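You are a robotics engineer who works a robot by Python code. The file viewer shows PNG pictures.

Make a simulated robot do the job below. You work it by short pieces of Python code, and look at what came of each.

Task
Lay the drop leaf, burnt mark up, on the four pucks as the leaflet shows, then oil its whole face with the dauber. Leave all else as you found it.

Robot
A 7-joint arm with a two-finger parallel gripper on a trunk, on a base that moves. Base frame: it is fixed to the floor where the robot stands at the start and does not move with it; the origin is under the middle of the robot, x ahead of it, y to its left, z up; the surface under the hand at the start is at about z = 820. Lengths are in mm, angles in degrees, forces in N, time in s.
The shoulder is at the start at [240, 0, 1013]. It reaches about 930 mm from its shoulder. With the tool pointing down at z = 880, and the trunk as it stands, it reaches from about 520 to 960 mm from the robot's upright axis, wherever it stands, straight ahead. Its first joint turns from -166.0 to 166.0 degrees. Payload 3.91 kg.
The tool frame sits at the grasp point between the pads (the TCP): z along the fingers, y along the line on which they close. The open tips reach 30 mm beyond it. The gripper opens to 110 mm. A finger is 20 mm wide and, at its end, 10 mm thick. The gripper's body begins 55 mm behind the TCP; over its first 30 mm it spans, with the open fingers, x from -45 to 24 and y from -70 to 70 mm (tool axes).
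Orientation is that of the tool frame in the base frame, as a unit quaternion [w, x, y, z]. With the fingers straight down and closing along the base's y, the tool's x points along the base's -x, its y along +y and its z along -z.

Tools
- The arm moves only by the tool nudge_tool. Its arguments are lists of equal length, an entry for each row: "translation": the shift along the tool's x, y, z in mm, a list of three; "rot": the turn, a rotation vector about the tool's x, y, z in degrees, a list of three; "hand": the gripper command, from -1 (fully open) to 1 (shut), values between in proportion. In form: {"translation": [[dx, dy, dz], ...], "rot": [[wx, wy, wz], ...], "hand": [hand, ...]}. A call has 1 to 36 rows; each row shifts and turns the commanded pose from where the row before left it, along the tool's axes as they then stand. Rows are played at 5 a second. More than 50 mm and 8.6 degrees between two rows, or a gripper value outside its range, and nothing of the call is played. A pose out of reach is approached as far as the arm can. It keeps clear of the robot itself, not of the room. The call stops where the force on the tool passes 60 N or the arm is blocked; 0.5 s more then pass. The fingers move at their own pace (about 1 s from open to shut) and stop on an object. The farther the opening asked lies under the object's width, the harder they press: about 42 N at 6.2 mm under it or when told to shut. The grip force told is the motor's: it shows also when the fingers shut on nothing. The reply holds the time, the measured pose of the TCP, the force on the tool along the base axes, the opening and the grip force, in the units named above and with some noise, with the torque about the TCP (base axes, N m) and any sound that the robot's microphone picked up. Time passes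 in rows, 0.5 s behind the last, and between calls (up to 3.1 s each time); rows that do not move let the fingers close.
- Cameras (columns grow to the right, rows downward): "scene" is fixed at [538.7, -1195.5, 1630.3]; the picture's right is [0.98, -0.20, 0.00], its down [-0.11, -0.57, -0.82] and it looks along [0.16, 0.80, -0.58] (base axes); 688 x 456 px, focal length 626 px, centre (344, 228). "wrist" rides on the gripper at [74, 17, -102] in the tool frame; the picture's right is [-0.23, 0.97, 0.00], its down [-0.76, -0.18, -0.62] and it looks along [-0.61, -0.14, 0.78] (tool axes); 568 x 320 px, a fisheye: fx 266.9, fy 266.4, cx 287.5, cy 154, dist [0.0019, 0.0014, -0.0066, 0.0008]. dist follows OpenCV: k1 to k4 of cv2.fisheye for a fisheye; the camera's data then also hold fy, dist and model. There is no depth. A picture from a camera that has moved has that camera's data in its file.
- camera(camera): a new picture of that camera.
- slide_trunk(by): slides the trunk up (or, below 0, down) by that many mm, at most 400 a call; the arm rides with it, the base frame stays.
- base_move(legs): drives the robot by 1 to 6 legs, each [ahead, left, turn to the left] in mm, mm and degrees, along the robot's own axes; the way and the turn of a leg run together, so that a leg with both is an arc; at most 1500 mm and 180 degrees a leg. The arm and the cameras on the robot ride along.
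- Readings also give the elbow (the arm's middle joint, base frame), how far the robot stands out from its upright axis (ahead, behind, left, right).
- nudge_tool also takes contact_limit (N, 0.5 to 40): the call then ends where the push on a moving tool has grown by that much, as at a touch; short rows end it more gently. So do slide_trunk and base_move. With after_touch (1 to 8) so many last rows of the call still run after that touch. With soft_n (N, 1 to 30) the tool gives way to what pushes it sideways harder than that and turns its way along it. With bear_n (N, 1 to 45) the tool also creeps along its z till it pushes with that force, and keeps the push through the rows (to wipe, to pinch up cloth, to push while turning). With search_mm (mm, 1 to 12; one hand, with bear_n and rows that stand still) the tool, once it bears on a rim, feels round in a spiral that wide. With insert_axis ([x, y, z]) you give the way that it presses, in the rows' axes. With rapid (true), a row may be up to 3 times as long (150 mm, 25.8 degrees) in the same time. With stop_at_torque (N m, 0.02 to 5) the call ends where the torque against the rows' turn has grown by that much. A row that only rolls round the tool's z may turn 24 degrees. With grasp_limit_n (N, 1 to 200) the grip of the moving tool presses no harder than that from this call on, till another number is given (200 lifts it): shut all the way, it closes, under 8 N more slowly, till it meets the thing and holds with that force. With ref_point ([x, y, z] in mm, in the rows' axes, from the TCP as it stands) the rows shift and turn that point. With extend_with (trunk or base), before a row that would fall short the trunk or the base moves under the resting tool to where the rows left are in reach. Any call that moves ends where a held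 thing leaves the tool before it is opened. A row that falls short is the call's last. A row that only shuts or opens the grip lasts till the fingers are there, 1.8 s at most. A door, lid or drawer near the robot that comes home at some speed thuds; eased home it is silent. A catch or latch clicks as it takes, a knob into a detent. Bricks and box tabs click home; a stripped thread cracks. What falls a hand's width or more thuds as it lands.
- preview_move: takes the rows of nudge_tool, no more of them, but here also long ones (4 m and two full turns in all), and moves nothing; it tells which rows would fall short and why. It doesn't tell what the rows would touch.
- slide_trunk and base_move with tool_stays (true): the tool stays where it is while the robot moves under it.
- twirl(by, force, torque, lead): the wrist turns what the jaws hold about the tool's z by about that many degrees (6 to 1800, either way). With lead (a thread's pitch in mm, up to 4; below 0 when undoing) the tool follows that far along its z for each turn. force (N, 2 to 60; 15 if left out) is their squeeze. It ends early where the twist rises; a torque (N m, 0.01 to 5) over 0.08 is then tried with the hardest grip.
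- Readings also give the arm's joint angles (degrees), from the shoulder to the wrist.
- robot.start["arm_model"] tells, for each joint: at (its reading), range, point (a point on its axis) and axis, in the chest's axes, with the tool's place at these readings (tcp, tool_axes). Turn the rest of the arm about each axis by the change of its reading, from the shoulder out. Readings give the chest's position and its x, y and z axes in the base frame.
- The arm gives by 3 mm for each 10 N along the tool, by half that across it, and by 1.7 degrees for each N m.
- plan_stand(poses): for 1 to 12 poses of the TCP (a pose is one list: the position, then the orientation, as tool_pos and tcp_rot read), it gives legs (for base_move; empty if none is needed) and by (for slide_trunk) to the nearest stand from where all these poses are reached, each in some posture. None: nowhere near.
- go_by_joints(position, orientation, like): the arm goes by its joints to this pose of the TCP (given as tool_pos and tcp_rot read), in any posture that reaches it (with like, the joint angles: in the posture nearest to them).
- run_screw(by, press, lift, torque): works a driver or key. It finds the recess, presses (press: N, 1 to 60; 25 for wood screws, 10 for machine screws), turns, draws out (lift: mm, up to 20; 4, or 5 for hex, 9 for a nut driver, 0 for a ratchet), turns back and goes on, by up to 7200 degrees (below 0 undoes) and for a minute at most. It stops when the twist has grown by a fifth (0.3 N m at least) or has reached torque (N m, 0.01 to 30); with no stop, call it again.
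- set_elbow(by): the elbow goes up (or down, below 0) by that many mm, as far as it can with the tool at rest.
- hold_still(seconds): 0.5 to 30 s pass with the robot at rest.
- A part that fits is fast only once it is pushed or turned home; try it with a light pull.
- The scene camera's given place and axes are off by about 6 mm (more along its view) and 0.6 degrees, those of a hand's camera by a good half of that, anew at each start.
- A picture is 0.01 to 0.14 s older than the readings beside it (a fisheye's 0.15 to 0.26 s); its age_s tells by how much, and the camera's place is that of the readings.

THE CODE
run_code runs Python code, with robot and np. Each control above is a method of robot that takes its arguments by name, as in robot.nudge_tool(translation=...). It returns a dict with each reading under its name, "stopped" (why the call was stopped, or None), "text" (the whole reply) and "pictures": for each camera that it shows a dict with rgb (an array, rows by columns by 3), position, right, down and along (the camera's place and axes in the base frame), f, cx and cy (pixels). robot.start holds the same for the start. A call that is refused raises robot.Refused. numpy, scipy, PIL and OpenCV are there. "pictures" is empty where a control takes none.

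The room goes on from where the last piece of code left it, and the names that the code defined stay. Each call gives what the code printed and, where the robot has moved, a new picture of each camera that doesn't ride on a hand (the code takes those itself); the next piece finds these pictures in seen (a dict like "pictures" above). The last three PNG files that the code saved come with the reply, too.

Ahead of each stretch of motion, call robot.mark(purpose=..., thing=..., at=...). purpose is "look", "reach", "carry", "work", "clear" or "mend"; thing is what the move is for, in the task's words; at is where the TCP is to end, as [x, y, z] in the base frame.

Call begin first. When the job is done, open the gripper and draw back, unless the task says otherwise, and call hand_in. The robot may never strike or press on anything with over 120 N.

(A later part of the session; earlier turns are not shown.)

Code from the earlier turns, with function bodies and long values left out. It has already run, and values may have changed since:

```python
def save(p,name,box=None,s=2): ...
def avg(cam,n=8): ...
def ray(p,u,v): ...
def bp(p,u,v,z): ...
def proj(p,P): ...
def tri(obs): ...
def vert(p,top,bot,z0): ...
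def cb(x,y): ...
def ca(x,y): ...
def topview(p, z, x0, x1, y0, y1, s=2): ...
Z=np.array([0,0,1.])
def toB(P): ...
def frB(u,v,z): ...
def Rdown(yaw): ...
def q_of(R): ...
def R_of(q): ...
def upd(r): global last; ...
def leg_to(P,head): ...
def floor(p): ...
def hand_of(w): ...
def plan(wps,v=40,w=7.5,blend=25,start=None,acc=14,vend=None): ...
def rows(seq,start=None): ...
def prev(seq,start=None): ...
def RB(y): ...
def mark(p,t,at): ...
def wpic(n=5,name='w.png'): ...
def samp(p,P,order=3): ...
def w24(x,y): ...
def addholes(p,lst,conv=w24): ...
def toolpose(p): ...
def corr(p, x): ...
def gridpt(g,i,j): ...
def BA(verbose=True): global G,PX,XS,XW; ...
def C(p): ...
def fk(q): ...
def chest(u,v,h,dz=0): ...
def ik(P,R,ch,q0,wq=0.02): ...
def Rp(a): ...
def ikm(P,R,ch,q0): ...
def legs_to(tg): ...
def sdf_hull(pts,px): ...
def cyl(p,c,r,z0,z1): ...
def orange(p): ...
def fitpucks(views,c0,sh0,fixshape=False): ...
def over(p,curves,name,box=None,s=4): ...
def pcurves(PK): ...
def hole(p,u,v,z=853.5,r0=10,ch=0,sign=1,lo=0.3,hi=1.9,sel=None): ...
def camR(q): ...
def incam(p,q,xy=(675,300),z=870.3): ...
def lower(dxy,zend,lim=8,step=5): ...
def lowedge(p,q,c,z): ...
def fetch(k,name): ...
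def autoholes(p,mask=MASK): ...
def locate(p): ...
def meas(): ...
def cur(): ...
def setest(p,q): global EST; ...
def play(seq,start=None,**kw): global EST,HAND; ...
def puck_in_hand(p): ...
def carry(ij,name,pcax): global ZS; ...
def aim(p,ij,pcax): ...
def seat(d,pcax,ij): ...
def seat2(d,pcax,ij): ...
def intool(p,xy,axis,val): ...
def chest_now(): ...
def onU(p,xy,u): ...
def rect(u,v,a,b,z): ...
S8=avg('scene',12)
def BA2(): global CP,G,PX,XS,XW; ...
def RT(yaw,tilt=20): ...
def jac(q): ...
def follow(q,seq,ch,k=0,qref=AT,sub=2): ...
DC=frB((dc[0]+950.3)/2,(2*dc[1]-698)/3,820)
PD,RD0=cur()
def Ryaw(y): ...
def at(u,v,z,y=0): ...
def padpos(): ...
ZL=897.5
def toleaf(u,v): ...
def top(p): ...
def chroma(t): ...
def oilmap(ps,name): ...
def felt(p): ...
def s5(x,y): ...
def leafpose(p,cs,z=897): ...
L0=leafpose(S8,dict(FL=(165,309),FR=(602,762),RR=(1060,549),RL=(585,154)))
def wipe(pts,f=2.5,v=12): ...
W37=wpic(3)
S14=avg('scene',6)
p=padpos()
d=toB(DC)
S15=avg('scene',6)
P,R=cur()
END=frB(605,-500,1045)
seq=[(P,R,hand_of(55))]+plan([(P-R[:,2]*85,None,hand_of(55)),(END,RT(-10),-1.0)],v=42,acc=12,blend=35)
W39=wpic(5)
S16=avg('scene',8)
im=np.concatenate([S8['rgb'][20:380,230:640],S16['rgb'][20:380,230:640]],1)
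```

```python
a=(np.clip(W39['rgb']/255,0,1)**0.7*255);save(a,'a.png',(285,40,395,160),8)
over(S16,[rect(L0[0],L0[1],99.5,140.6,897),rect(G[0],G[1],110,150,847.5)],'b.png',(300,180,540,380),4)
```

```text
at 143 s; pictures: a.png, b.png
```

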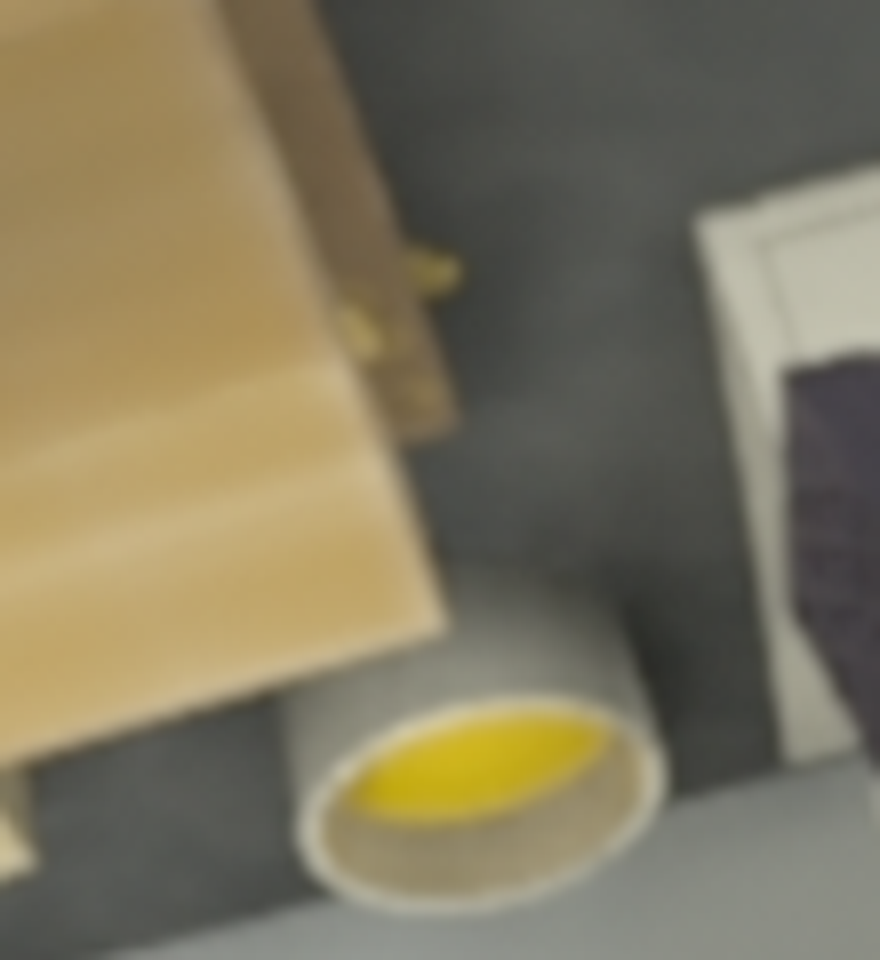

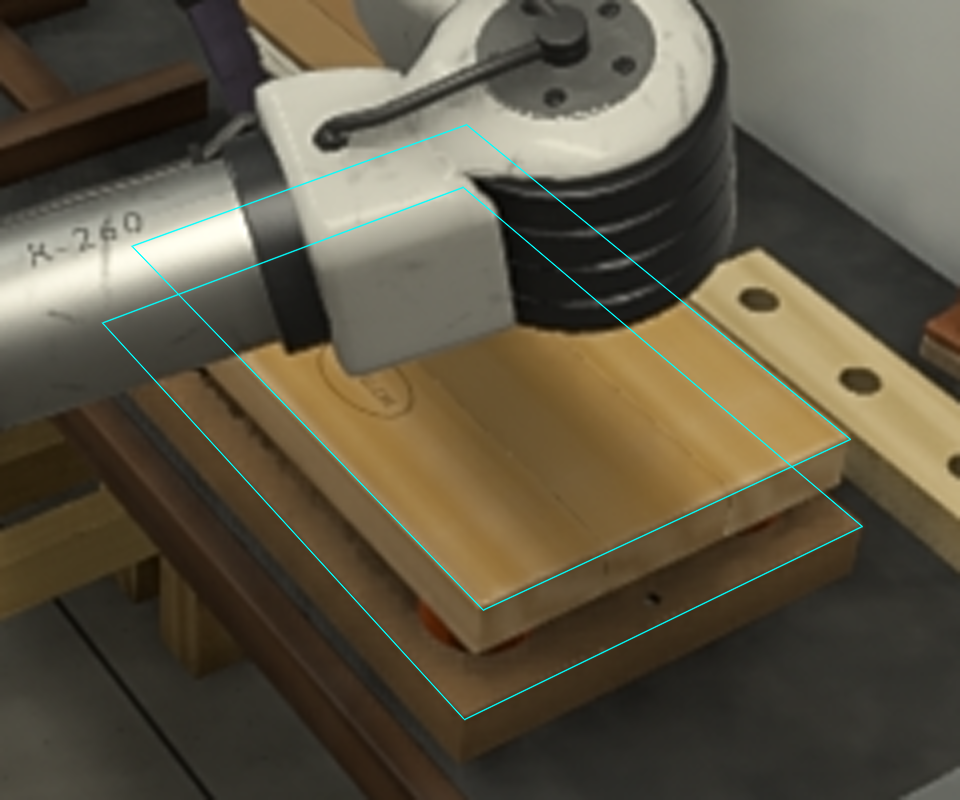

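Request:
hand_in()

```text
Handed in.
```

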